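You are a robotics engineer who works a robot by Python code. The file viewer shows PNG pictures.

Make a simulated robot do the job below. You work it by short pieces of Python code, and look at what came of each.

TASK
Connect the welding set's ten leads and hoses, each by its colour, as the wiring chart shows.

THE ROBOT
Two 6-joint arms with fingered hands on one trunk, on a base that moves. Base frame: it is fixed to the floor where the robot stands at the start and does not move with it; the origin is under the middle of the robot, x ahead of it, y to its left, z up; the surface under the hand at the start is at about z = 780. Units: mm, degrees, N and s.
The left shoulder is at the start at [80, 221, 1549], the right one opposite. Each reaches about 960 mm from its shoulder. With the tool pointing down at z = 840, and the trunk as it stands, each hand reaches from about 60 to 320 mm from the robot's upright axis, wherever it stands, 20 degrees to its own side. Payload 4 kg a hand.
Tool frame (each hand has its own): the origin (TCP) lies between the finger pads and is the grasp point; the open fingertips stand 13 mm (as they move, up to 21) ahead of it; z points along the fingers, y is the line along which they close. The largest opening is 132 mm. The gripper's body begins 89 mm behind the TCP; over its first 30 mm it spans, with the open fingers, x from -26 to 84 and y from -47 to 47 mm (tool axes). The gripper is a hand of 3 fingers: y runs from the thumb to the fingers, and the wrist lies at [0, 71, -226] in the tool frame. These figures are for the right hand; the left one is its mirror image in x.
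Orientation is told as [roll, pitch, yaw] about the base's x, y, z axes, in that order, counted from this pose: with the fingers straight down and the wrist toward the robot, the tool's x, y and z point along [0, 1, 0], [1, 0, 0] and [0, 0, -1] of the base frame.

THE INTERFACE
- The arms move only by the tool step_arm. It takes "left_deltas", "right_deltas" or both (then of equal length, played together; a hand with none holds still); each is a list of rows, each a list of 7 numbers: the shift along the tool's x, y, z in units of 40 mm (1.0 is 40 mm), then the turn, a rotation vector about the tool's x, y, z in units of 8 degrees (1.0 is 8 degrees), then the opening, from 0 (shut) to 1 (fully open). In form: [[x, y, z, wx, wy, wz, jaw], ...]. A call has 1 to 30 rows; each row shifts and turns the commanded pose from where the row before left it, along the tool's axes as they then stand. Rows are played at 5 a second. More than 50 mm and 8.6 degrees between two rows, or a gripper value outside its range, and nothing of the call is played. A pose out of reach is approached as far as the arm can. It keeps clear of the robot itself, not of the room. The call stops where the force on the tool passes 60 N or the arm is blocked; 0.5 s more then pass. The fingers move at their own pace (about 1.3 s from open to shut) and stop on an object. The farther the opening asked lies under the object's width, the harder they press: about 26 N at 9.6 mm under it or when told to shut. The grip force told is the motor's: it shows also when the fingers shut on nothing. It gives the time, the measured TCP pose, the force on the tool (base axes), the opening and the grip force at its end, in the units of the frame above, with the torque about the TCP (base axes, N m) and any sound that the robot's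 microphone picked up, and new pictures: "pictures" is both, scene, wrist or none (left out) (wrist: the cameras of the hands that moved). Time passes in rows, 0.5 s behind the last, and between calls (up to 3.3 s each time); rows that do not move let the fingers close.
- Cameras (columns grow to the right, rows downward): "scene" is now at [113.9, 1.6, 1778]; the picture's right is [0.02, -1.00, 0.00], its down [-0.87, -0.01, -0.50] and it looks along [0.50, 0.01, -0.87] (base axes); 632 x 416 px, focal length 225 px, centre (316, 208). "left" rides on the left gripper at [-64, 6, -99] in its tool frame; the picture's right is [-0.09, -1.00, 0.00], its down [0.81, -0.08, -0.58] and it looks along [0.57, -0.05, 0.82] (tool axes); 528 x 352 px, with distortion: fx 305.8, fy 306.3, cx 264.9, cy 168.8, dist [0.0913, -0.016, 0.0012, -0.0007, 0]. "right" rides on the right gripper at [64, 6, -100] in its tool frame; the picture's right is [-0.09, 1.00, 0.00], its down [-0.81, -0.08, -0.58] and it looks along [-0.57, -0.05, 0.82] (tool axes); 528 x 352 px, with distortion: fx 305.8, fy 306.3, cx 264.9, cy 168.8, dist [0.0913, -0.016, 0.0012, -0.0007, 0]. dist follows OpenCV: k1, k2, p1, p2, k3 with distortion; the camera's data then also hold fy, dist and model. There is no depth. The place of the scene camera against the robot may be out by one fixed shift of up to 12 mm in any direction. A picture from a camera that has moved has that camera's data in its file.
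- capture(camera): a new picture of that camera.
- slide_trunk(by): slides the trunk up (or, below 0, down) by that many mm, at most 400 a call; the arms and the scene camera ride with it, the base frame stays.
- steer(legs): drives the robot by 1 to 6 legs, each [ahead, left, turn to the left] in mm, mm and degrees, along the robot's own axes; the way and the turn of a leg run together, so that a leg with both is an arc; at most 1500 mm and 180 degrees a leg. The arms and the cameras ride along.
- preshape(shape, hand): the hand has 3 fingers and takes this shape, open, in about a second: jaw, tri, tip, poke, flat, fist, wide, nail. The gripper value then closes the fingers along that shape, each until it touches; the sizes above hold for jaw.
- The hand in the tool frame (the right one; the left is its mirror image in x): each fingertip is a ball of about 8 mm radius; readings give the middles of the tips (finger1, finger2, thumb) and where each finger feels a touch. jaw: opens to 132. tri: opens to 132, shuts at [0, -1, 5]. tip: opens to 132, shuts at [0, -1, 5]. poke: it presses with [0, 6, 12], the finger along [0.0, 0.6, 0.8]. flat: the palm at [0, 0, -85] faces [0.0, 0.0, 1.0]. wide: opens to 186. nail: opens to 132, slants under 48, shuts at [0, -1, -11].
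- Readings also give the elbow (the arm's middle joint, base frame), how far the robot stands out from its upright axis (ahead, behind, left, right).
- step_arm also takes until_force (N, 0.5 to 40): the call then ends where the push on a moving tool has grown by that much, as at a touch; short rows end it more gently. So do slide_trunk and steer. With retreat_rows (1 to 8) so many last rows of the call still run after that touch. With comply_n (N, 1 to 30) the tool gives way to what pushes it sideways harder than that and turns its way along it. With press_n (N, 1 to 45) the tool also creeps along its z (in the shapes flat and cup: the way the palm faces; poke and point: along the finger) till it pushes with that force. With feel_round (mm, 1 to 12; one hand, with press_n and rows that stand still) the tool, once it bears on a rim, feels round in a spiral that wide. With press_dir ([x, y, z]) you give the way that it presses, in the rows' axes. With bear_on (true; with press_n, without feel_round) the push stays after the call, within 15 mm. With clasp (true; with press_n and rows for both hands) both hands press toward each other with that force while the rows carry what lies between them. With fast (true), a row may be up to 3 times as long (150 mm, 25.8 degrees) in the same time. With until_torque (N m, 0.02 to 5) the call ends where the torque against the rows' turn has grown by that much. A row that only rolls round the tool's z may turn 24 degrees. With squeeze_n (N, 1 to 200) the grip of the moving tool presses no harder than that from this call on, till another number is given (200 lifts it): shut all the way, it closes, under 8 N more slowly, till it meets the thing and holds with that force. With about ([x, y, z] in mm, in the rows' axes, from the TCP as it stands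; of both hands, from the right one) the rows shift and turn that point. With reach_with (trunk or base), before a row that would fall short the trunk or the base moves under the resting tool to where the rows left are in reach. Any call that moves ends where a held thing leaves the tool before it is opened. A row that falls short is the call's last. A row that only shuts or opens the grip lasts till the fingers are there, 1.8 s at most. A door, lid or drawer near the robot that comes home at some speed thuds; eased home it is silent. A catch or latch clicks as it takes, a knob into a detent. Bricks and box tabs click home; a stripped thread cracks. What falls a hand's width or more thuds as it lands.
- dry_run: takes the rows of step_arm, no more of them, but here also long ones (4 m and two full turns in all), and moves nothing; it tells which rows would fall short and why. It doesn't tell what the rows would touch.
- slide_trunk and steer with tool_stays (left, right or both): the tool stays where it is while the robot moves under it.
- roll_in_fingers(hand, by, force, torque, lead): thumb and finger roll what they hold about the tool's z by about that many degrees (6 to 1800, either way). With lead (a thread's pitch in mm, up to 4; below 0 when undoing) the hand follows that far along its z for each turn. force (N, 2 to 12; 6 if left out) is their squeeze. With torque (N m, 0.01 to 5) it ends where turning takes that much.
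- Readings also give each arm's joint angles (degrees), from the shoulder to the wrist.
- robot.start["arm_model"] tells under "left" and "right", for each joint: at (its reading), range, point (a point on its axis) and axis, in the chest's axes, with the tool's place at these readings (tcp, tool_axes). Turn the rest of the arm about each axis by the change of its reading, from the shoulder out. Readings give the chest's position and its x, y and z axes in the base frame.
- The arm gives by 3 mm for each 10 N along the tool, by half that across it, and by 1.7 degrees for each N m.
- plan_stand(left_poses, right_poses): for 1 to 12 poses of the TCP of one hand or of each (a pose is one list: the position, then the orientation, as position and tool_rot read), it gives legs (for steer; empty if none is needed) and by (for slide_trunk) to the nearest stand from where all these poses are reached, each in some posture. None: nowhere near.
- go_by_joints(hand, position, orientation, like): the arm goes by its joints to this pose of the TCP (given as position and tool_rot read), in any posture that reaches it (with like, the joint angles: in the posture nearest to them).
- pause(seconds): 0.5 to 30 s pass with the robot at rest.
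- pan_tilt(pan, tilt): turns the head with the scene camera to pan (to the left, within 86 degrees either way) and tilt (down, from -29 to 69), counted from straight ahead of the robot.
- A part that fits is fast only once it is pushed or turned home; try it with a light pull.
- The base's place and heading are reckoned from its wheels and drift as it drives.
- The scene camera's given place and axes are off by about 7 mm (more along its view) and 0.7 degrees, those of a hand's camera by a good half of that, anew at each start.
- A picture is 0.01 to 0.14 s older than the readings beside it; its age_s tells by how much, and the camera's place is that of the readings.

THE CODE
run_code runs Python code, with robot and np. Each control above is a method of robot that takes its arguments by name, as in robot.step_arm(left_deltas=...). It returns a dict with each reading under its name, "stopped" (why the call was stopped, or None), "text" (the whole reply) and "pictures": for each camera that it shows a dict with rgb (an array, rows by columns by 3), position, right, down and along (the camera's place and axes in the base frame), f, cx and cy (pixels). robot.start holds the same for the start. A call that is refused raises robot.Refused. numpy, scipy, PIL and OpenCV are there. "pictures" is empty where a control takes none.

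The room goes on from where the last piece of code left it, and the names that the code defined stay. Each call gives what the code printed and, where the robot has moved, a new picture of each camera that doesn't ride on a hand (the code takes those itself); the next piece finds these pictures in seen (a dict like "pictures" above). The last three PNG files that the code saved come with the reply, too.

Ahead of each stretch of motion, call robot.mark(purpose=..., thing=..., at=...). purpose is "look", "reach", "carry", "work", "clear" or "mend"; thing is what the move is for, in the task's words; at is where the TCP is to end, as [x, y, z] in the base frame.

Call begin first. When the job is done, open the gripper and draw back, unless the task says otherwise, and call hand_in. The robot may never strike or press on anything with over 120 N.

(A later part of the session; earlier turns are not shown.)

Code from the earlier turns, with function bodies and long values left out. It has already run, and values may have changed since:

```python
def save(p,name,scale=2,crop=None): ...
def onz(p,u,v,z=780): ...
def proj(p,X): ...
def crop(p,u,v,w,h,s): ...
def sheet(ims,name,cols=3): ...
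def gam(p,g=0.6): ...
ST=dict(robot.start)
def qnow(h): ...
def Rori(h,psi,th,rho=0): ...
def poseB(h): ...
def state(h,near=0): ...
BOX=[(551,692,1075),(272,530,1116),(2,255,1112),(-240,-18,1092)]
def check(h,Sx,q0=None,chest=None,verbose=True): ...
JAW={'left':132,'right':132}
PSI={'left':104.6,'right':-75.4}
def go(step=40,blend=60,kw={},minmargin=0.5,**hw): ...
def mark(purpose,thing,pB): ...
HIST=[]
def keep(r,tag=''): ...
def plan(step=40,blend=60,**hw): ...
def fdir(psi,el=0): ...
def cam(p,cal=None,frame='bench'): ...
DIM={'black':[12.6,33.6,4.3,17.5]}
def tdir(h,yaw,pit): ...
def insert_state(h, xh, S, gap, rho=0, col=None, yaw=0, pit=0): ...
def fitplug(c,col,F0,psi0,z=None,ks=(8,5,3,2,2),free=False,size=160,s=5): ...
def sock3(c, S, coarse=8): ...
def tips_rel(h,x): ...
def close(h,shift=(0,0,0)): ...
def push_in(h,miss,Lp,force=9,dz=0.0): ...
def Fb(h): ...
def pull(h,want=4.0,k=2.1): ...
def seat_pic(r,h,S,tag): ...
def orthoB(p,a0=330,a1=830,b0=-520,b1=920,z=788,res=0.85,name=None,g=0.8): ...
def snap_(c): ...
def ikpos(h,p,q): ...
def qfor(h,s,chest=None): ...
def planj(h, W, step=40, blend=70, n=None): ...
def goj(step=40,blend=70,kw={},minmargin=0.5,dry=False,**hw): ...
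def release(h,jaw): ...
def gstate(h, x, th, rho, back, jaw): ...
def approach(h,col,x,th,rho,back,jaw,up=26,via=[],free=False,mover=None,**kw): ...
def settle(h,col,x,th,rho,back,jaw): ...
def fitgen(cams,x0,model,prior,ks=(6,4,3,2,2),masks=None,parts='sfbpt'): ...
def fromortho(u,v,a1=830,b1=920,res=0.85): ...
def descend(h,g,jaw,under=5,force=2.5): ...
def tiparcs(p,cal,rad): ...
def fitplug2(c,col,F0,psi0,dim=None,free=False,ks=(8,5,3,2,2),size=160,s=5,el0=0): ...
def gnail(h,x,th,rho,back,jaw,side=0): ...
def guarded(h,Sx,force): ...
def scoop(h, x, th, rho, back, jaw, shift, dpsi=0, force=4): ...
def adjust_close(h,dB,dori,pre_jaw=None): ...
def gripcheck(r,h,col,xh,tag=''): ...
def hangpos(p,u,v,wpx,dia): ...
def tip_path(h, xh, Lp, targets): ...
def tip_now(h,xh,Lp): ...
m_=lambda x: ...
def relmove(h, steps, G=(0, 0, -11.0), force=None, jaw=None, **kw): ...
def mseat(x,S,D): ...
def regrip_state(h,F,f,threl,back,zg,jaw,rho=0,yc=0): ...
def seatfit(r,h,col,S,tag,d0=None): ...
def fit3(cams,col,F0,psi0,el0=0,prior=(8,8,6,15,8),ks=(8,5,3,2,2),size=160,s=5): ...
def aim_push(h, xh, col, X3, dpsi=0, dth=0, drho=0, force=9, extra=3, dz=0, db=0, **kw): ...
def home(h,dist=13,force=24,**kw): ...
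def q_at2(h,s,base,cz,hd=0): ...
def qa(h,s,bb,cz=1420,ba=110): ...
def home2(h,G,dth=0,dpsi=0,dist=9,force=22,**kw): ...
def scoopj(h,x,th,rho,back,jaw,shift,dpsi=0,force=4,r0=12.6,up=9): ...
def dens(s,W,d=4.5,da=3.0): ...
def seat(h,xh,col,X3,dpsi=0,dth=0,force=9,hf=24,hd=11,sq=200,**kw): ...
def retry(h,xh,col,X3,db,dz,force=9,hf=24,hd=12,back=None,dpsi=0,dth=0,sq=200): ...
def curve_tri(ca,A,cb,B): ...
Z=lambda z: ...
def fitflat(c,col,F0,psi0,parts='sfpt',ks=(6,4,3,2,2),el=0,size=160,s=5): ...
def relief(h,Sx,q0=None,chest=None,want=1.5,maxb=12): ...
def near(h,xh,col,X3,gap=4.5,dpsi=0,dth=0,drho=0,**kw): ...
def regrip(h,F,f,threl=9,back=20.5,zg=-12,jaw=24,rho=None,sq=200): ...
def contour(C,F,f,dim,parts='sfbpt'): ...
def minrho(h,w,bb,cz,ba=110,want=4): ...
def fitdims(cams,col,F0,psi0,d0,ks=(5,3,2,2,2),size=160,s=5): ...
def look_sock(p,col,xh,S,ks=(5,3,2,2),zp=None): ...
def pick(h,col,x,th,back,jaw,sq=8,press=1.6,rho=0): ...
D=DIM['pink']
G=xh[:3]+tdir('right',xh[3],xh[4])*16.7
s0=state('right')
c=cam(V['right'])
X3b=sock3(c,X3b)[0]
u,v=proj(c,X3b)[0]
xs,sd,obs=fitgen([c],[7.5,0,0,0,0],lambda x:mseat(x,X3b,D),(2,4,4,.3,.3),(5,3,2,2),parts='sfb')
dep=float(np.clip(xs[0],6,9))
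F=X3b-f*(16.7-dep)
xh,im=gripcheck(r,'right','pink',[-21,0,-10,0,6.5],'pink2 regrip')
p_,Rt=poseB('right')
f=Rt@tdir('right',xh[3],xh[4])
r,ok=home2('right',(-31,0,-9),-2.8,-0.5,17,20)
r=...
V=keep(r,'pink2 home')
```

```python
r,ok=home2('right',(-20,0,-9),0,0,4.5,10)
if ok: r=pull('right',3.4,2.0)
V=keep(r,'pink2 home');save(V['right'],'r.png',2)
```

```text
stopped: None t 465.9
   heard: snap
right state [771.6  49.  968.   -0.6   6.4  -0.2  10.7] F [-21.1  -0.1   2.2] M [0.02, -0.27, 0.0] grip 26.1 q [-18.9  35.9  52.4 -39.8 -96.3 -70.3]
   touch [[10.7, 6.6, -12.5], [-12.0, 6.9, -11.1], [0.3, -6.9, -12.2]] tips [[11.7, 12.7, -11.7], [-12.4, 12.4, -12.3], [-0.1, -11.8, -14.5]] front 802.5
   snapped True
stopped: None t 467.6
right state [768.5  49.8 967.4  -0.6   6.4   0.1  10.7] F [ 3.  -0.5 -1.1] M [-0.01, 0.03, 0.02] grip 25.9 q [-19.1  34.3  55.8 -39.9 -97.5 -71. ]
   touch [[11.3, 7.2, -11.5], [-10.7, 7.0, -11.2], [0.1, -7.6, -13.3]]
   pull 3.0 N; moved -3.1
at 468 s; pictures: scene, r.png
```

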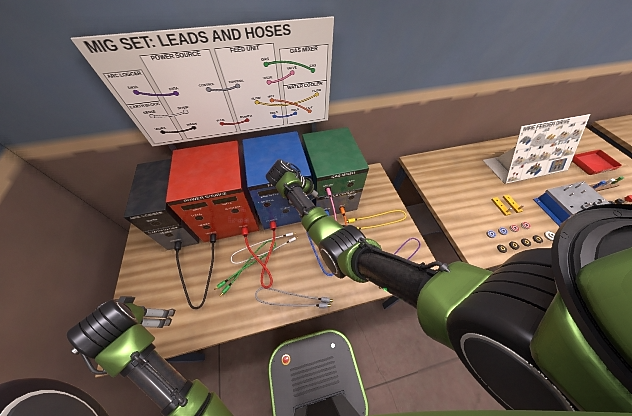

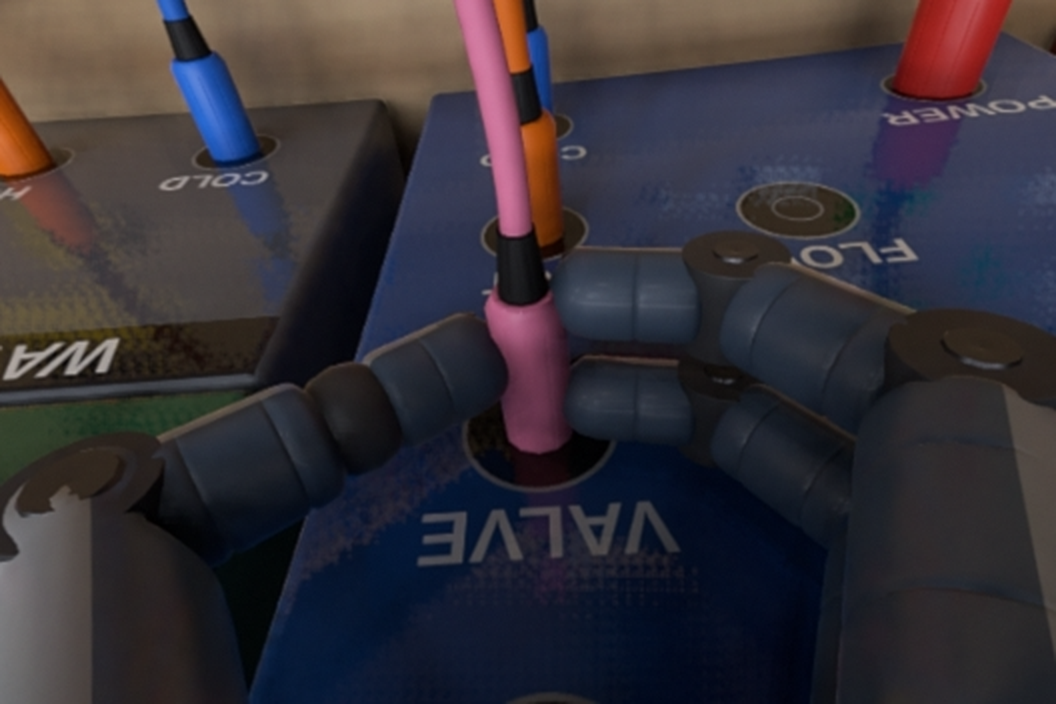

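```python
pp=[p for p in HIST if p['tag']=='pre orange2'][0];c0=cam(pp)
pq=[p for p in HIST if p['tag']=='pre pink2'][0];c1=cam(pq)
print('near',onz(c0,112,170,786.6),onz(c0,77,158,786.6),'| ',onz(c1,173,171,786.6),onz(c1,238,179,786.6),'far',onz(c0,93,191,786.6),onz(c1,229,221,786.6))
Fw=onz(c1,173,171,786.6);Bw=onz(c1,238,179,786.6);psw=np.degrees(np.arctan2(*(Fw-Bw)[[1,0]]));print(psw)
DIM['white']=list(DIM['pink'])
s=state('right',PSI['right'])
pk=np.array([545,-130,1040,45,18,0,132])
mark('clear','pink lead',pk)
r=release('right',21)
r=go(step=38,blend=45,right=[[s[0]-14,s[1],s[2]+36,s[3],8,0,24],[690,20,1050,12,11,0,60],pk],kw=dict(pictures='none'))
xw=np.r_[Fw,psw]
g=gnail('left',xw,7,0,21,23);mark('reach','white lead',g)
g1=gnail('left',xw,7,0,21,30);g1[2]+=34;g1[:3]-=4*fdir(psw);print(g1)
r=goj(left=[[620,250,940],[680,150,880],g1],kw=dict(pictures='wrist'))
V=keep(r,'pre white');cL=cam(V['left']);save(V['left'],'l.png',2)
xd,ims=fitdims([cL],'white',xw[:2],psw,[6.8,1.8,4.4],ks=(14,10,6,4,3,2,2));print(xd);sheet(ims,'z.png',1)
```

```text
near [708.4 102.8 786.6] [714.5  87.6 786.6] |  [704.5 105.3 786.6] [696.  138.6 786.6] far [731.3 107.4 786.6] [731.9 146.6 786.6]
-75.75050932406707
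stopped: None t 469.1
right state [768.5  48.3 968.8  -0.6   6.4   0.   20.6] F [0.3 0.4 0.4] M [-0.0, 0.04, -0.02] grip 0.1 q [-19.1  34.3  55.8 -39.9 -97.5 -71. ]
   touch None
right rows 11 ik err 0.0 min margin 11.4 at 2 [ -19.3   23.8   81.4  -42.2 -103.6  -83.6] end [  13.2  -15.   129.3   -8.   -71.9 -142.5] clear [  4.   12.7  75.8   4.9  47.7 323.9 192.2]
stopped: None t 471.9
right state [ 545.3 -129.8 1039.2   44.9   18.    -0.2  131.9] F [-0.6  0.3  0.1] M [0.01, 0.01, 0.02] grip 0.1 q [  13.   -15.7  129.8   -8.1  -71.4 -142.3]
[698.5 128.6 813.4 -75.8   7.    0.   30. ]
left rows 17 ik err 0.0 min margin 10.3 at 0 [  33.1  -21.4  136.7  -11.5  -75.4 -146.3] end [ -28.    24.8   43.6  -35.5  -39.  -112.7] clear [ 60.1  85.5  91.1  71.5 111.7 372.3 255.7]
stopped: None t 473.2
   left hand out of reach, approached as far as the arm can: row 3 (row 3: the arm would meet the robot's body; short by 5.0 mm and 1.0 degrees)
left state [ 478.5  486.6 1029.9  -35.7   12.     1.1   66.5] F [ 0.7 -0.3  0.1] M [0.04, 0.02, 0.01] grip 0.1 q [  21.6  -23.3  134.7  -13.9  -70.9 -143. ]
[717.4  98.9 -71.8   1.6   1.2   4.8]
at 473 s; pictures: scene, l.png, z.png
```

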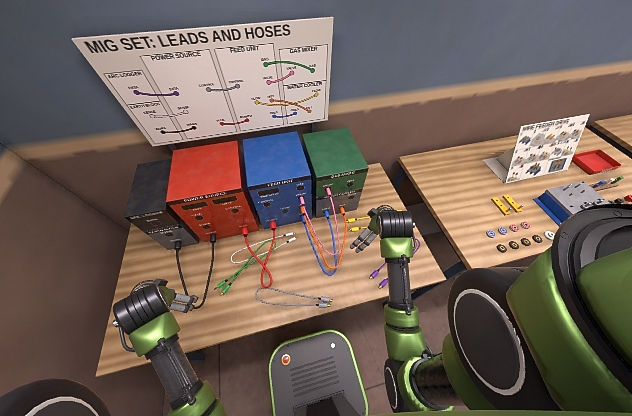

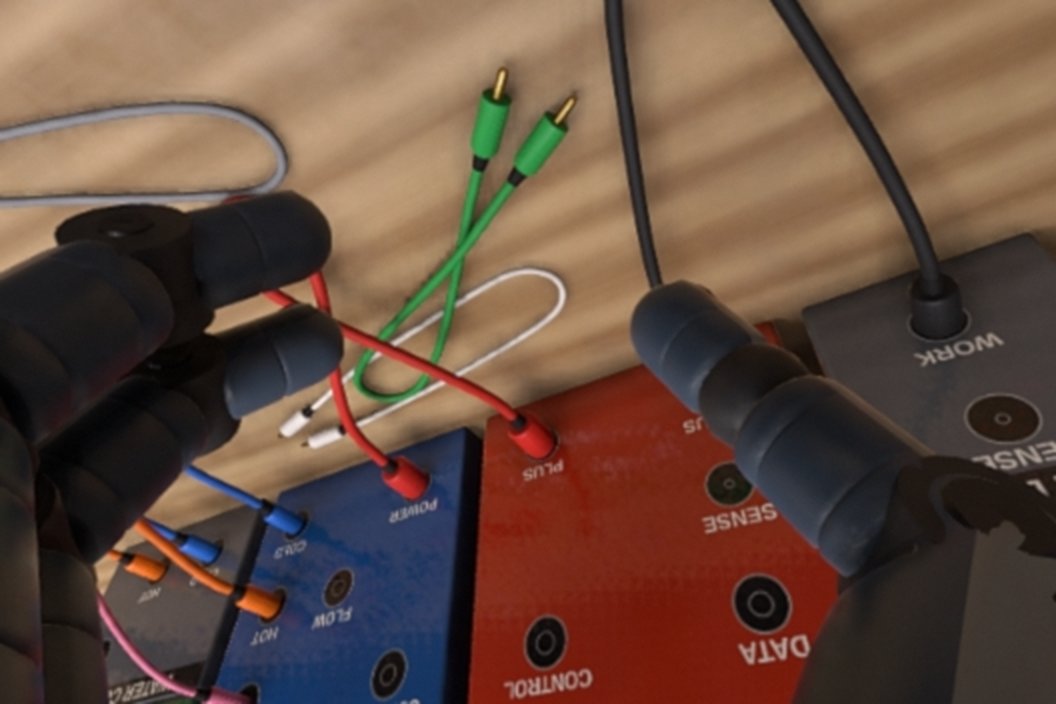

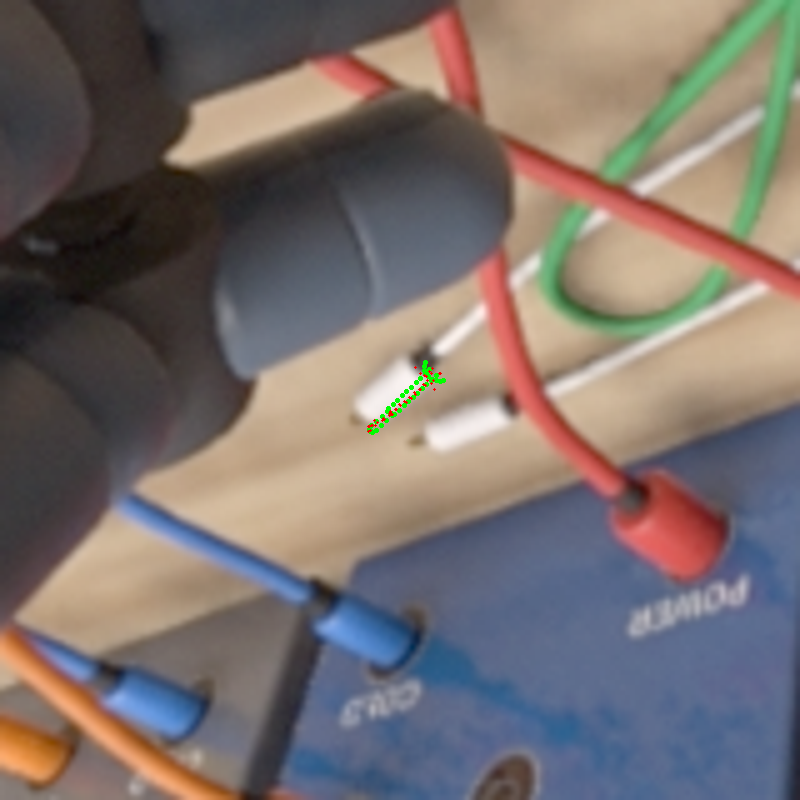

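```python
import inspect
print(state('left'), state('right'), JAW, PSI)
```

```text
[ 478.5  486.6 1029.9  -35.7   12.     1.1   66.5] [ 545.4 -129.9 1039.2   44.9   18.    -0.2  131.8] {'left': np.float64(30.0), 'right': np.float64(132.0)} {'left': np.float64(-35.70000000000002), 'right': np.float64(44.900000000000006)}
at 473 s; pictures: none, as the robot has not moved
```

```python
ps=snap_('scene');save(ps,'s.png',2);orthoB(ps,name='o.png');pl=snap_('left');save(pl,'l.png',2)
print([ (i,p['tag'],p.get('hand')) for i,p in enumerate(HIST)][-12:])
```

```text
[(157, 'pink closed', 'right'), (158, 'pink2 pre', 'right'), (159, 'pink near', 'right'), (160, 'pink2 push', 'right'), (161, 'pink2 near', 'right'), (162, 'pink2 push', 'right'), (163, 'pink2 regrip', 'right'), (164, 'pink2 home', 'right'), (165, 'pink2 home', 'right'), (166, 'pre white', 'left'), (167, 'cap', None), (168, 'cap', 'left')]
at 473 s; pictures: s.png, o.png, l.png
```

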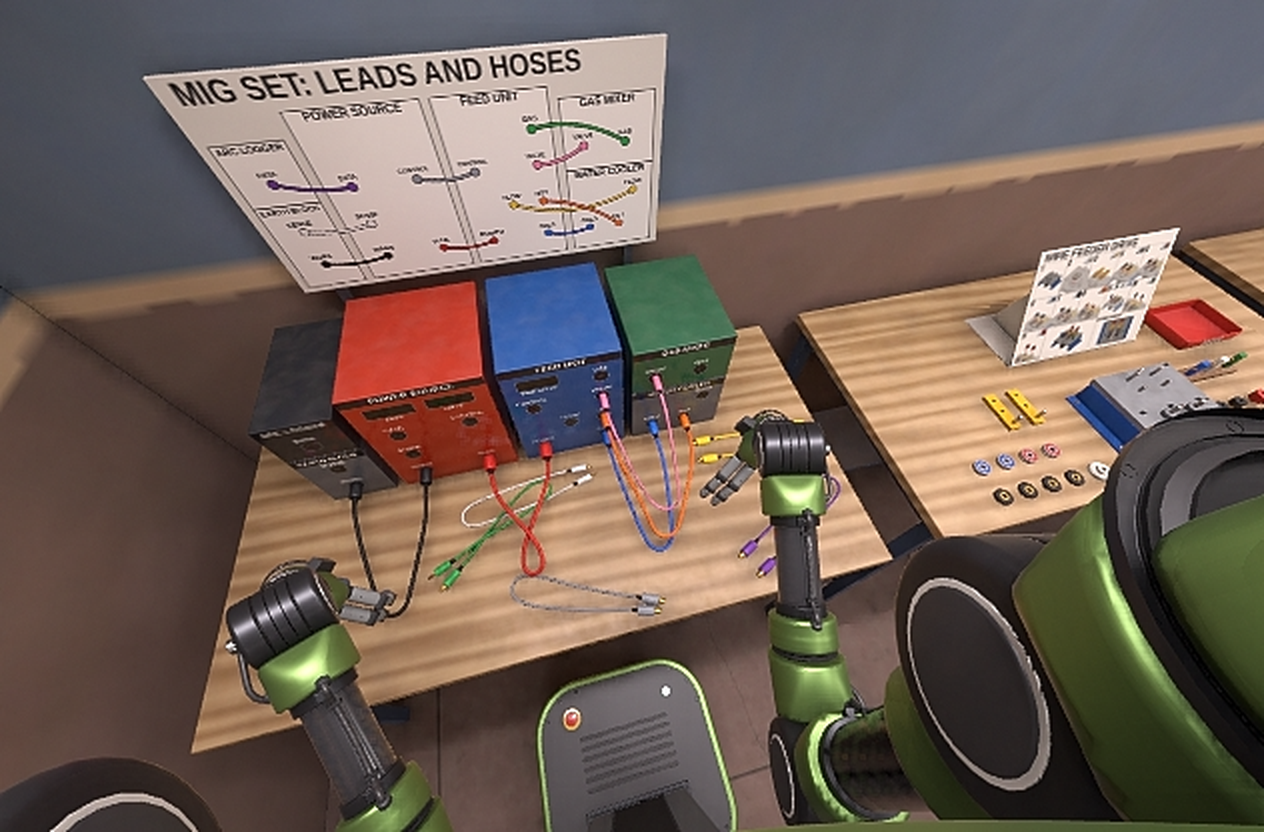

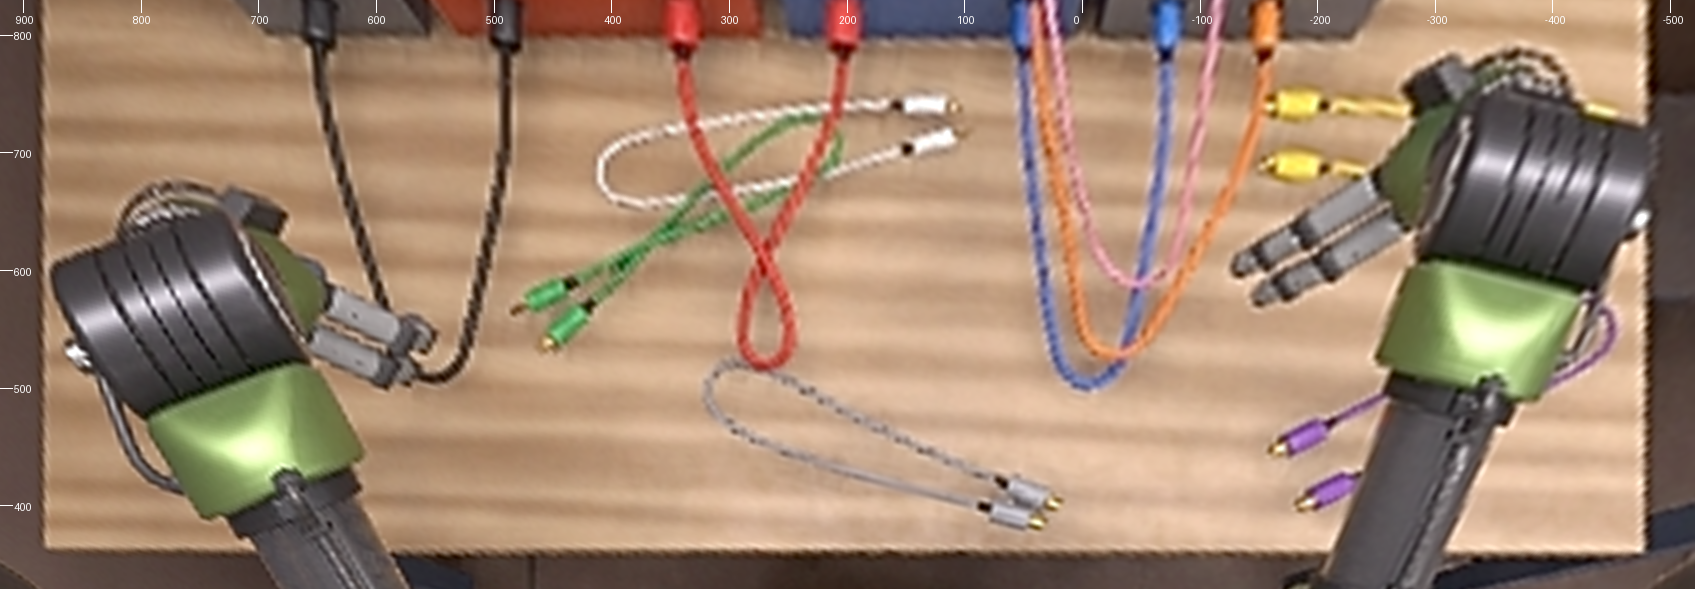

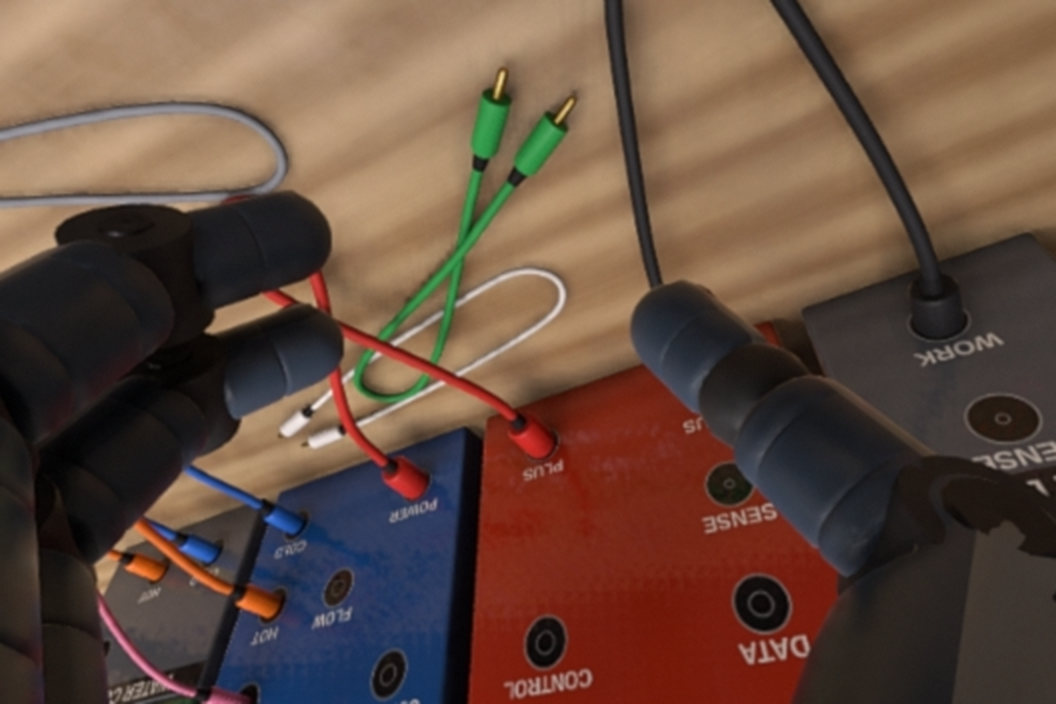

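```python
JAW['left']=66.5
print(qnow('left'),ST['left_elbow'] if 'left_elbow' in ST else [k for k in ST.keys()])
g1=[698.5,128.6,813.4,-75.8,7,0,30]
print(qa('left',g1,152.6,1520))
for W in ([[560,440,1020],[660,260,960],[690,140,880,-75.8,7,0,30],g1],):
    pl_=goj(dry=True,left=W)
    Sx=pl_['left'][0];Q,e,mg=check('left',Sx)
    for s,q in zip(Sx,Q): print(s,q)
    r=robot.dry_run(left_deltas=pl_['left'][1]);print(r['text'])
```

```text
[  21.6  -23.3  134.7  -13.9  -70.9 -143. ] [167.7, 301.3, 1158.7]
([-29, 24, 45, -35, -40, -113], 30)
left rows 16 ik err 0.0 min margin 14.3 at 0 [  19.7  -21.6  132.7  -14.4  -70.7 -142.1] end [ -28.    24.8   43.5  -35.5  -38.9 -112.7] clear [ 60.1  85.5  91.   71.5 111.7 372.3 255.7]
left rows 16 ik err 0.0 min margin 14.3 at 0 [  19.7  -21.6  132.7  -14.4  -70.7 -142.1] end [ -28.    24.8   43.5  -35.5  -38.9 -112.7] clear [ 60.1  85.5  91.   71.5 111.7 372.3 255.7]
[ 486.9  481.8 1028.9  -36.9   12.2    1.5   65.7] [  19.7  -21.6  132.7  -14.4  -70.7 -142.1]
[ 512.1  467.4 1025.8  -40.1   12.7    2.6   63.4] [  15.6  -19.3  130.2  -15.2  -69.5 -141. ]
[ 543.8  445.4 1020.5  -44.    13.3    3.8   60.2] [  10.6  -16.3  126.6  -16.3  -67.8 -139.5]
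[ 569.4  417.3 1012.1  -48.2   13.6    4.6   57. ] [   5.4  -13.8  122.8  -17.5  -66.2 -138. ]
[ 590.   385.8 1001.9  -52.3   13.7    5.    53.8] [   0.4  -11.5  119.   -18.6  -64.5 -136.4]
[608.3 353.1 991.  -56.2  13.7   5.4  50.7] [  -4.4   -9.1  114.8  -19.7  -62.9 -134.9]
[626.4 320.4 980.1 -59.8  13.6   5.6  47.5] [  -8.7   -6.2  110.2  -20.8  -61.3 -133.5]
[643.4 287.6 967.8 -63.   13.4   5.7  44.4] [ -12.6   -3.   104.9  -21.9  -59.7 -132. ]
[657.7 254.7 952.5 -66.1  12.8   5.3  41.2] [ -16.2    0.4   98.8  -23.   -58.  -130.4]
[668.9 222.2 934.2 -69.   11.8   4.5  38.1] [ -19.6    4.1   91.8  -24.1  -56.4 -128.9]
[677.4 190.3 913.4 -71.8  10.3   3.2  34.9] [ -22.8    8.2   83.7  -25.2  -54.8 -127.4]
[685.3 160.7 889.4 -74.1   8.8   1.9  32.1] [ -25.5   13.    74.   -26.8  -52.3 -125.2]
[692.1 138.8 860.6 -75.4   7.5   1.   30.2] [ -27.4   17.8   62.6  -29.5  -48.2 -121.3]
[695.6 132.6 836.5 -75.6   7.4   1.   30. ] [ -27.9   20.6   54.1  -32.5  -43.5 -117. ]
[697.8 129.6 819.2 -75.7   7.2   0.4  30. ] [ -28.    23.5   46.7  -34.7  -40.1 -113.8]
[698.5 128.6 813.4 -75.8   7.    0.   30. ] [ -28.    24.8   43.5  -35.5  -38.9 -112.7]
every row is in reach
left fingertips at the last pose, as now bent (base frame): [[672.0, -39.0, 812.0], [672.0, -63.0, 815.0], [746.0, -51.0, 815.0]]
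at 473 s; pictures: scene
```

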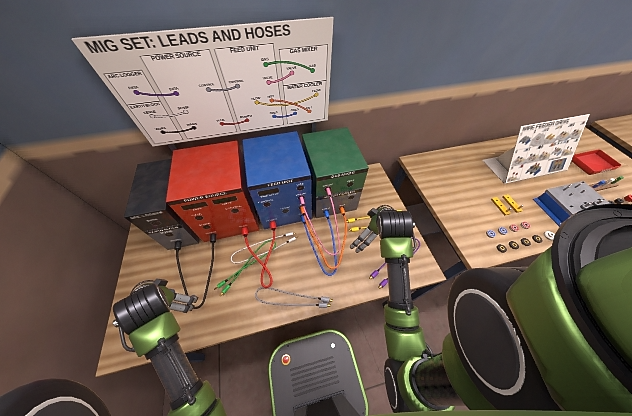

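```python
mark('reach','white lead',g1)
r=goj(left=[[560,440,1020],[660,260,960],[690,140,880,-75.8,7,0,30],g1],kw=dict(pictures='wrist'))
V=keep(r,'pre white');save(V['left'],'l.png',2)
c=cam(V['left']);x,im=fitplug2(c,'white',(704.5,105.3),-76,ks=(12,8,5,3,2));x2,im2=fitplug2(c,'white',(731,107),-88,ks=(12,8,5,3,2));print(x,x2);sheet([im,im2],'z.png',2)
```

```text
left rows 16 ik err 0.0 min margin 14.3 at 0 [  19.7  -21.6  132.7  -14.4  -70.7 -142.1] end [ -28.    24.8   43.5  -35.5  -38.9 -112.7] clear [ 60.1  85.5  91.   71.5 111.7 372.3 255.7]
stopped: None t 477.1
left state [699.2 129.3 815.5 -75.8   7.    0.5  29.8] F [ 0.7  0.4 -0.4] M [-0.02, -0.01, 0.0] grip 0.2 q [ -28.2   22.6   48.1  -34.8  -40.6 -113.8]
[706.4 106.  786.6 -74.6  -1.2] [733.2 112.2 787.4 -90.1   1.3]
at 477 s; pictures: scene, l.png, z.png
```

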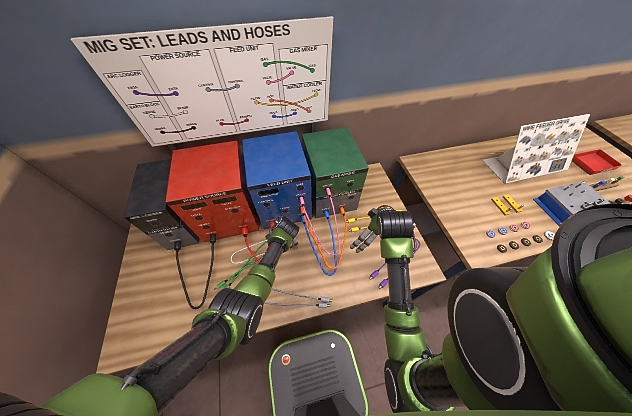

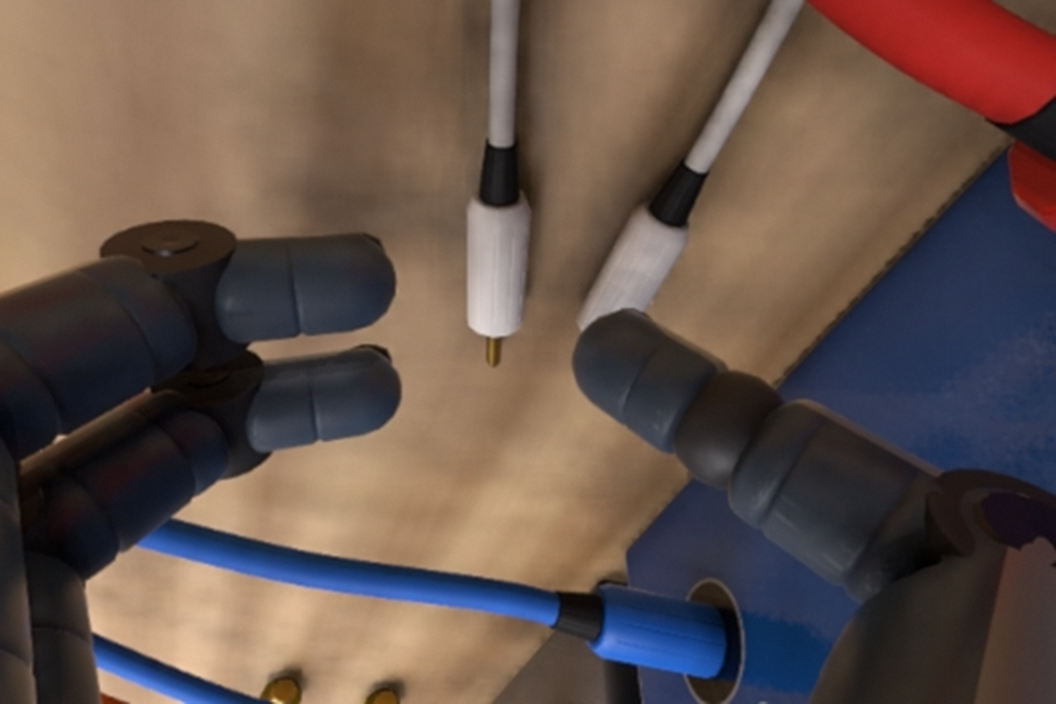

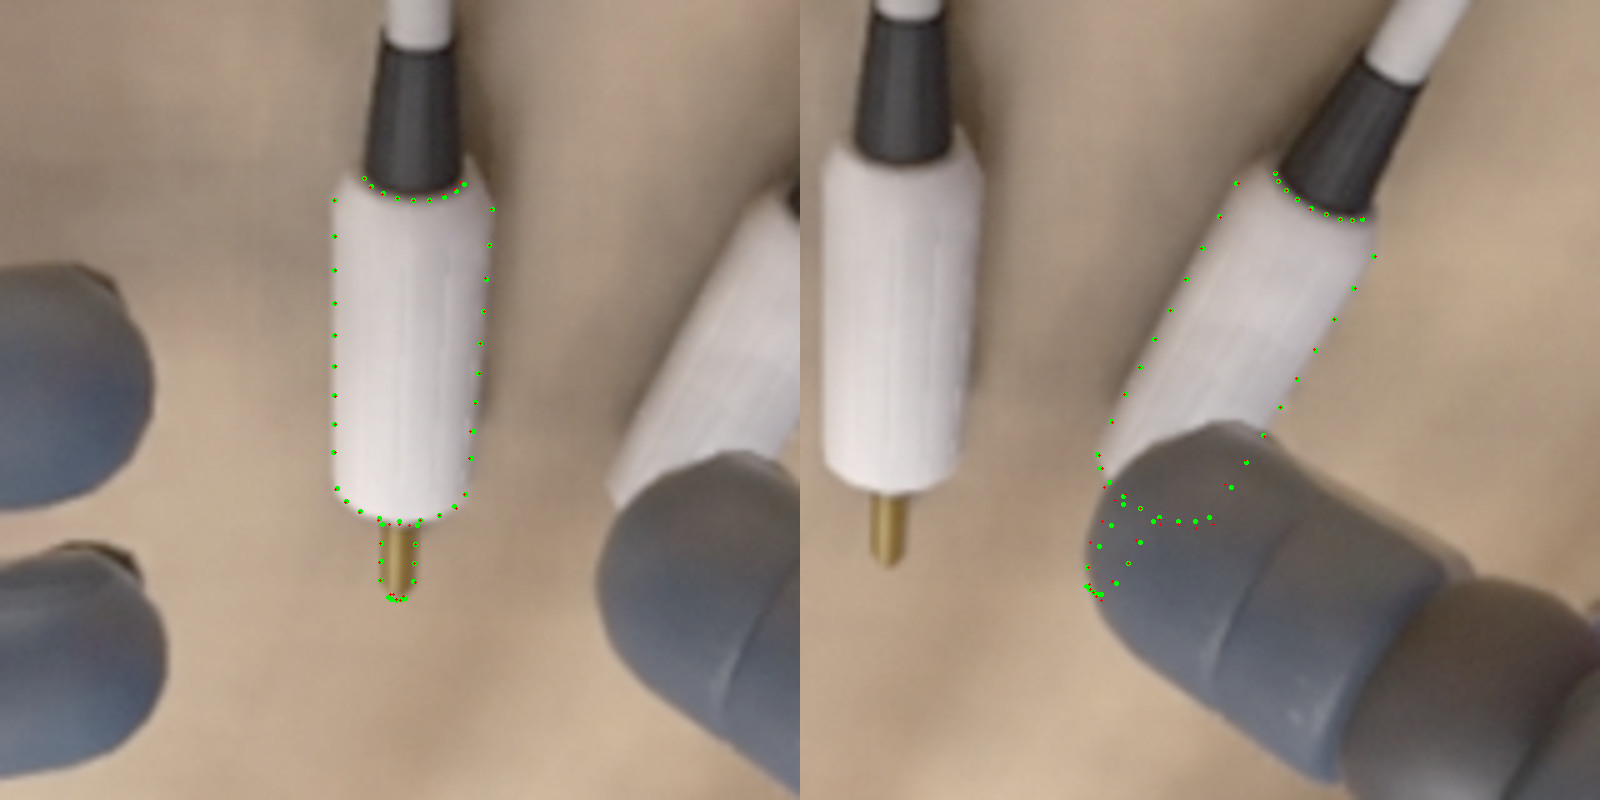

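```python
xs=x.copy();xs[4]=0;yv=Rori('left',x[3],7,0)[:,1];xs[:2]+=2.2*yv[:2];print(yv)
mark('reach','white lead',gnail('left',xs,7,0,21.3,23))
xh=pick('left','white',xs,7,21.3,23);print(xh)
```

```text
[-1.  -0.3  0. ]
left rows 13 ik err 0.0 min margin 0.7 at 12 [-28.5  36.1  15.7 -54.3 -28.  -89.3] end [-28.5  36.1  15.7 -54.3 -28.  -89.3] clear [ 60.   85.4  91.3  70.9 111.5 331.6 229.1]
stopped: stopped in row 11 (left hand): the force on the tool changed by as much as was asked; the commanded pose now lies on the row's line, as far along as the tool got t 479.7
   stopped in row 11 (left hand): the force on the tool changed by as much as was asked; the commanded pose now lies on the row's line, as far along as the tool got
left state [698.6 124.2 780.8 -74.5   6.9  -0.1  23.7] F [ 0.3  0.2 -0.2] M [-0.02, -0.01, -0.02] grip 0.0 q [-28.9  29.8  29.5 -44.9 -33.1 -99.9]
   touch [None, None, [1.4, -32.5, -10.7]]
[706.6 105.7 786.8 -74.4   0.2]
   along -33.8 side -22.7 up 3.4
   along -9.1 side -22.7 up 6.1
   along -20.9 side 17.4 up 5.9
tip heights [790.2 792.9 792.6]
stopped: None t 482.7
left state [701.4 126.1 779.4 -74.5   7.   -0.3   9.1] F [-0.1 -0.5  0.3] M [-0.02, -0.03, -0.03] grip 8.0 q [-28.5  30.6  27.7 -45.5 -32.2 -99.3]
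   touch [[-9.5, 6.8, -8.6], [11.2, 5.7, -10.4], [0.1, -6.2, -11.0]] tips [[-11.3, 12.2, -10.7], [12.4, 12.5, -11.1], [0.0, -13.2, -14.3]] front 772.5
   inhand [17.9 -0.8 -9.1 -1.   8.6] axis beyond tips [-2.8, 1.1, 2.5] tips [[-11.3, 12.2, -10.7], [12.4, 12.5, -11.1], [0.0, -13.2, -14.3]] touch [[-9.5, 6.8, -8.6], [11.2, 5.7, -10.4], [0.1, -6.2, -11.0]]
[17.9 -0.8 -9.1 -1.   8.6]
at 483 s; pictures: scene, z2.png
```

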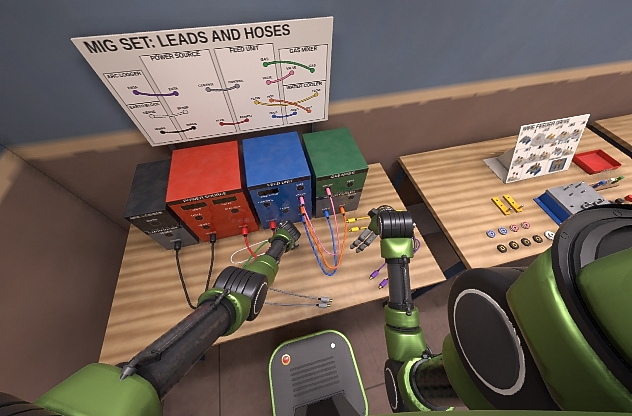

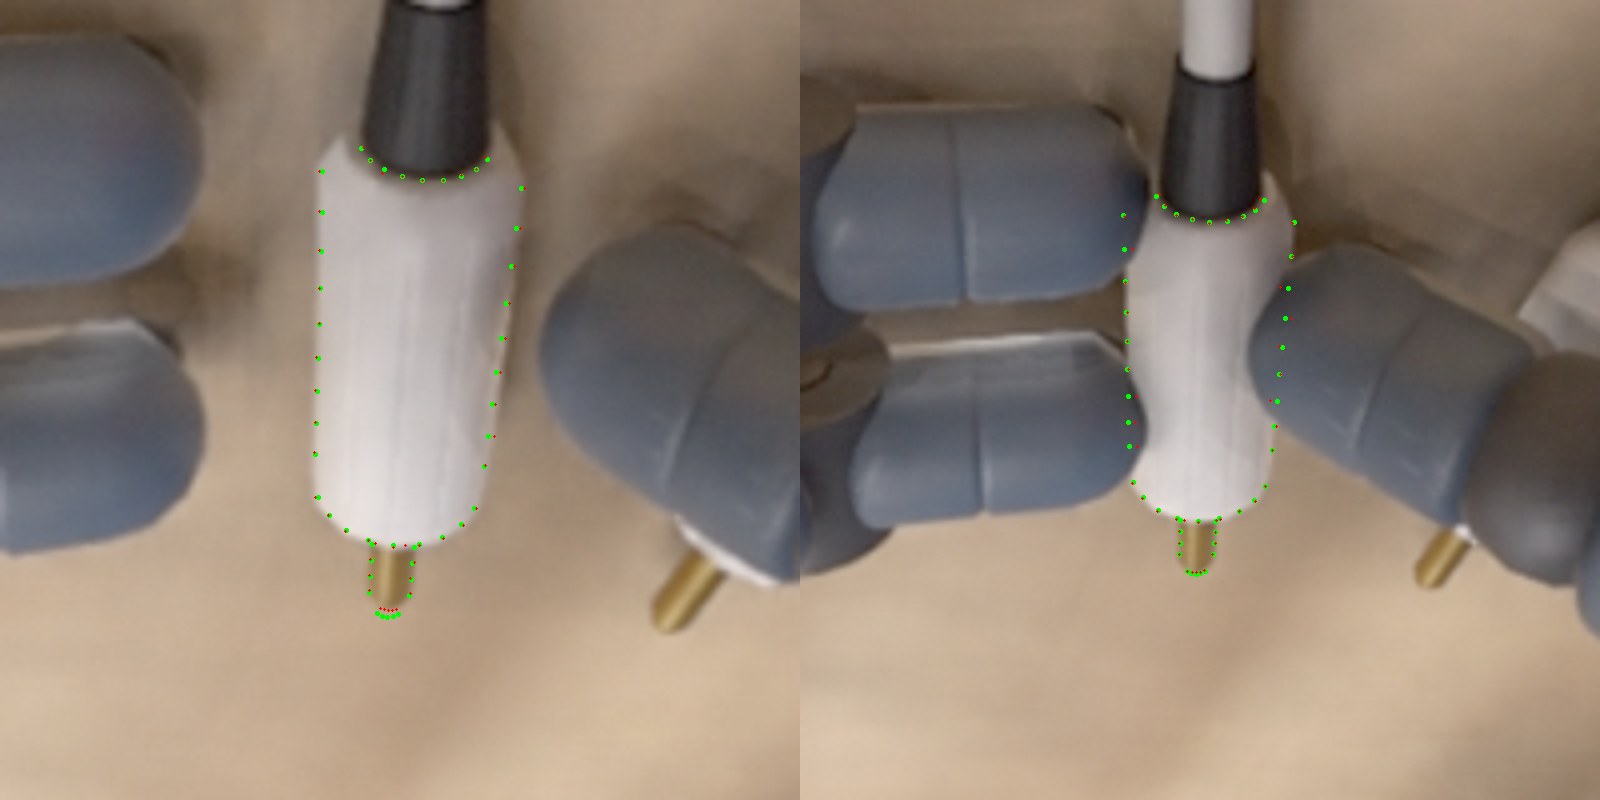

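```python
import linecache
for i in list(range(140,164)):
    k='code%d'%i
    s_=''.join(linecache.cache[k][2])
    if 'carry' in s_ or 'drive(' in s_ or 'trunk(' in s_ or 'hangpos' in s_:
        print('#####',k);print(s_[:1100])
print(BOX)
```

```text
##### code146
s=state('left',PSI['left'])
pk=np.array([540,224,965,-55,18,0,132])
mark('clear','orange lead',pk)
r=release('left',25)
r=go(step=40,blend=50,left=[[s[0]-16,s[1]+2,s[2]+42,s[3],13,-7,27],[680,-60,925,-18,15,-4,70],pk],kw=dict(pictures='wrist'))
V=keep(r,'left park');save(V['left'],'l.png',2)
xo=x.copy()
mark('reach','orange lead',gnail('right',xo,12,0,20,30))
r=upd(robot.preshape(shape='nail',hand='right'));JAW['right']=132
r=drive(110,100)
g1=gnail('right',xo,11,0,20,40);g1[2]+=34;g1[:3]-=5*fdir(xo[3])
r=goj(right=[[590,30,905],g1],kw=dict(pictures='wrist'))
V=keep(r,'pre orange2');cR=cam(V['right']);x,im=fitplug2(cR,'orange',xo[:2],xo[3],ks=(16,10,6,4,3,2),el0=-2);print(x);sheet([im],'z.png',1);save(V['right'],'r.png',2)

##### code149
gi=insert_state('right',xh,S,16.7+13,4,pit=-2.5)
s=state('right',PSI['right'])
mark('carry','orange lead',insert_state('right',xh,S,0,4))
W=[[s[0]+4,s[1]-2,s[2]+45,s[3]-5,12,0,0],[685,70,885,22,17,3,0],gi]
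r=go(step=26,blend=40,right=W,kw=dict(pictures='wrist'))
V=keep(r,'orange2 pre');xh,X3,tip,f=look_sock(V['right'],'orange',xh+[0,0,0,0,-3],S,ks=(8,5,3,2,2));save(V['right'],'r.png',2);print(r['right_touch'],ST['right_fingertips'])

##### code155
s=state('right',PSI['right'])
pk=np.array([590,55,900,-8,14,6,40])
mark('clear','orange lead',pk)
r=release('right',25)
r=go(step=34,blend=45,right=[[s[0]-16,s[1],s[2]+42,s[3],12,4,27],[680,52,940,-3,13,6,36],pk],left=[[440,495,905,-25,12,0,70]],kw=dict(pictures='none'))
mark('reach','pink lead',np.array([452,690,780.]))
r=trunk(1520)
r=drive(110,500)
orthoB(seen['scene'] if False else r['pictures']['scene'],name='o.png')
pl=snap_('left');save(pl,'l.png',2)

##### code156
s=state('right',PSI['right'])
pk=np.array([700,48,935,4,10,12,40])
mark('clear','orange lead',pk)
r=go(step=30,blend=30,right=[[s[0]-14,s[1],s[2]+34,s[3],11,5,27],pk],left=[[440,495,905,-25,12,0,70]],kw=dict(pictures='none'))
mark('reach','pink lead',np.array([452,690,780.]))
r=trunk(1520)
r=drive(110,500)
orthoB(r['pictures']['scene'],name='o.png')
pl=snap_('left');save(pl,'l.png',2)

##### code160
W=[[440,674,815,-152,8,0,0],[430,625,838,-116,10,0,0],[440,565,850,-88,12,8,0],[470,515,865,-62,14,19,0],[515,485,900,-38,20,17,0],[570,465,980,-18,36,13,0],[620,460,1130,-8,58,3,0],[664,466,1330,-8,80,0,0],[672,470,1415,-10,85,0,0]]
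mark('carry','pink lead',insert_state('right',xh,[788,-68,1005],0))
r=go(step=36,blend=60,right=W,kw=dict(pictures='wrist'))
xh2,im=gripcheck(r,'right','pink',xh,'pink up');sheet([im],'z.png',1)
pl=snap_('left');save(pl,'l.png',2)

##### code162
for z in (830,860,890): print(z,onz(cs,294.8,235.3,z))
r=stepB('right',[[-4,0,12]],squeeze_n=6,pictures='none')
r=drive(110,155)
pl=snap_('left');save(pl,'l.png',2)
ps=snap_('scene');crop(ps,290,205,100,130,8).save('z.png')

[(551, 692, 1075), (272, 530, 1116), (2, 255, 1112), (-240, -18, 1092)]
at 483 s; pictures: none, as the robot has not moved
```

```python
S=np.array([787,467,905.])
for cz in (1520,1470,1420):
    for rho in (-8,0):
        print(cz,rho,qa('left',insert_state('left',xh,S,0,rho),546,cz),qa('left',insert_state('left',xh,[787,618,905.],0,rho),546,cz))
W=[[694,122,812,-76,10,0,0],[665,104,880,-76,28,0,0],[625,90,1000,-66,50,0,0],[610,80,1180,-48,70,0,0],[650,90,1390,-22,84,0,0],[690,290,1445,0,86,0,0]]
pl_=plan(36,60,left=W);Sx=pl_['left'][0];Q,e,mg=check('left',Sx)
for s,q in zip(Sx,Q): print(s,q)
print(robot.dry_run(left_deltas=pl_['left'][1][:30])['text'])
```

```text
1520 -8 None ([-19, 37, 39, -33, -81, -61], 24)
1520 0 None ([-22, 42, 27, -40, -81, -55], 12)
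1470 -8 None ([-19, 33, 53, -33, -91, -68], 24)
1470 0 None ([-22, 36, 47, -40, -92, -64], 23)
1420 -8 ([-32, 50, 33, -31, -93, -54], 18) ([-19, 33, 63, -33, -98, -72], 17)
1420 0 None ([-22, 35, 58, -40, -99, -71], 16)
left rows 26 ik err 0.0 min margin 7.7 at 25 [-28.5  15.2 139.3 -69.6 -84.  -68.7] end [-28.5  15.2 139.3 -69.6 -84.  -68.7] clear [ 59.4  84.8  91.2  70.6 110.9 353.5 244.4]
[699.4 125.  788.  -74.9   7.8  -0.2   0. ] [ -28.1   28.9   32.   -41.8  -33.2 -103.5]
[692.4 120.9 813.2 -75.8  11.2  -0.    0. ] [ -27.7   21.3   49.   -31.9  -37.5 -113.7]
[681.8 114.5 840.4 -76.   17.6  -0.    0. ] [ -26.8   15.    62.3  -23.4  -38.7 -119.1]
[671.5 108.4 865.6 -75.7  23.9   0.    0. ] [ -25.9   10.2   71.6  -17.   -38.6 -121.5]
[661.  103.2 893.7 -74.4  30.1   0.    0. ] [ -25.3    5.9   79.9  -12.4  -38.6 -121.2]
[650.4  98.9 923.9 -72.3  36.    0.    0. ] [ -25.1    1.9   87.6  -10.2  -38.6 -118.3]
[640.   95.2 955.4 -69.7  41.8   0.    0. ] [ -25.4   -1.8   94.6  -10.   -38.4 -113.4]
[630.9  91.8 989.1 -66.8  47.3   0.    0. ] [ -26.2   -5.   101.1  -11.9  -38.3 -106.7]
[ 624.3   89.  1023.8  -63.5   52.3    0.     0. ] [-27.6  -7.6 106.9 -15.7 -38.9 -98.8]
[ 620.1   86.7 1058.9  -60.1   56.5    0.     0. ] [-29.4  -9.3 112.2 -20.8 -40.6 -90.5]
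[ 617.2   84.8 1094.2  -56.6   60.5    0.     0. ] [-31.5 -10.4 116.9 -26.6 -43.1 -82.3]
[ 614.3   82.8 1129.5  -53.    64.4    0.     0. ] [-34.1 -11.  121.1 -32.6 -46.2 -74.6]
[ 613.5   81.7 1164.9  -49.3   68.     0.     0. ] [-36.8 -10.7 124.8 -38.5 -50.3 -68.1]
[ 615.6   81.6 1200.3  -45.3   71.1    0.     0. ] [-39.4  -9.4 127.8 -43.8 -55.3 -63.4]
[ 620.6   82.6 1235.3  -41.1   73.7    0.     0. ] [-41.6  -6.9 130.  -48.5 -60.8 -60.6]
[ 627.2   84.3 1270.1  -36.8   76.     0.     0. ] [-43.6  -3.5 131.6 -52.9 -66.3 -59.3]
[ 633.8   85.9 1304.9  -32.5   78.3    0.     0. ] [-45.4   0.5 132.4 -57.3 -71.3 -58.9]
[ 640.5   88.  1339.7  -28.2   80.6    0.     0. ] [-46.9   4.9 132.6 -61.9 -75.7 -59.1]
[ 648.1   98.7 1372.3  -23.5   82.7    0.     0. ] [-47.4   8.9 132.9 -66.2 -79.2 -60. ]
[ 656.1  123.3 1396.   -18.7   84.1    0.     0. ] [-46.   11.3 133.8 -68.9 -81.4 -61.5]
[ 663.1  155.7 1408.1  -14.8   84.7    0.     0. ] [-43.1  12.  135.5 -69.8 -82.4 -63. ]
[ 669.9  189.3 1417.3  -11.1   85.     0.     0. ] [-39.8  12.4 137.  -70.  -83.1 -64.5]
[ 676.6  222.9 1426.5   -7.4   85.3    0.     0. ] [-36.3  13.  138.1 -70.  -83.5 -66. ]
[ 683.3  256.4 1435.8   -3.7   85.7    0.     0. ] [-32.5  14.  138.9 -69.9 -83.8 -67.4]
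[ 688.3  281.6 1442.7   -0.9   85.9    0.     0. ] [-29.5  14.9 139.2 -69.7 -84.  -68.4]
[ 690.  290. 1445.    0.   86.    0.    0.] [-28.5  15.2 139.3 -69.6 -84.  -68.7]
every row is in reach
left fingertips at the last pose, as now bent (base frame): [[727.0, 98.0, 1435.0], [729.0, 99.0, 1458.0], [732.0, 124.0, 1447.0]]
at 483 s; pictures: scene
```

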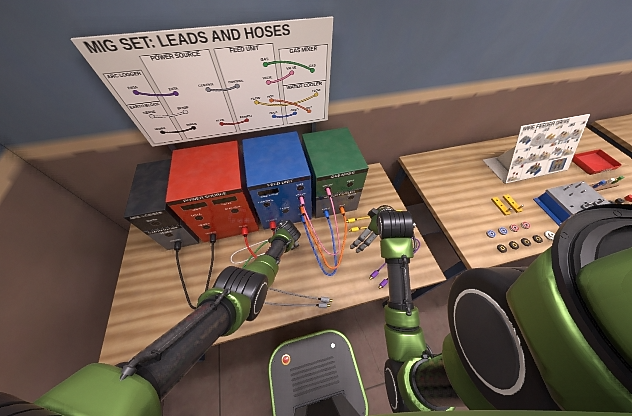

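```python
mark('carry','white lead',insert_state('left',xh,S,0,-8))
r=go(step=36,blend=60,left=W,kw=dict(pictures='wrist'))
xh2,im=gripcheck(r,'left','white',xh,'white up');sheet([im],'z.png',1)
ps=snap_('scene');save(ps,'s.png',2);pr=snap_('right');save(pr,'r.png',2)
```

```text
left rows 26 ik err 0.0 min margin 7.7 at 25 [-28.5  15.2 139.3 -69.6 -84.  -68.7] end [-28.5  15.2 139.3 -69.6 -84.  -68.7] clear [ 59.4  84.8  91.2  70.6 110.9 353.5 244.4]
stopped: None t 488.4
left state [ 691.   291.1 1445.6    0.    85.6   -0.2    9.2] F [ 0.2  0.1 -0.7] M [-0.04, -0.0, 0.01] grip 8.2 q [-28.7  15.5 140.  -69.6 -84.7 -69.6]
   inhand [19.5 -0.9 -6.6 -0.8  7.4] axis beyond tips [-0.0, 3.5, 5.1] tips [[-11.8, 12.2, -10.6], [12.4, 12.5, -11.1], [0.0, -13.2, -14.3]] touch [[-10.6, 6.6, -10.3], [11.0, 5.4, -8.6], [-0.1, -6.3, -10.8]]
at 490 s; pictures: scene, z.png, s.png, r.png
```

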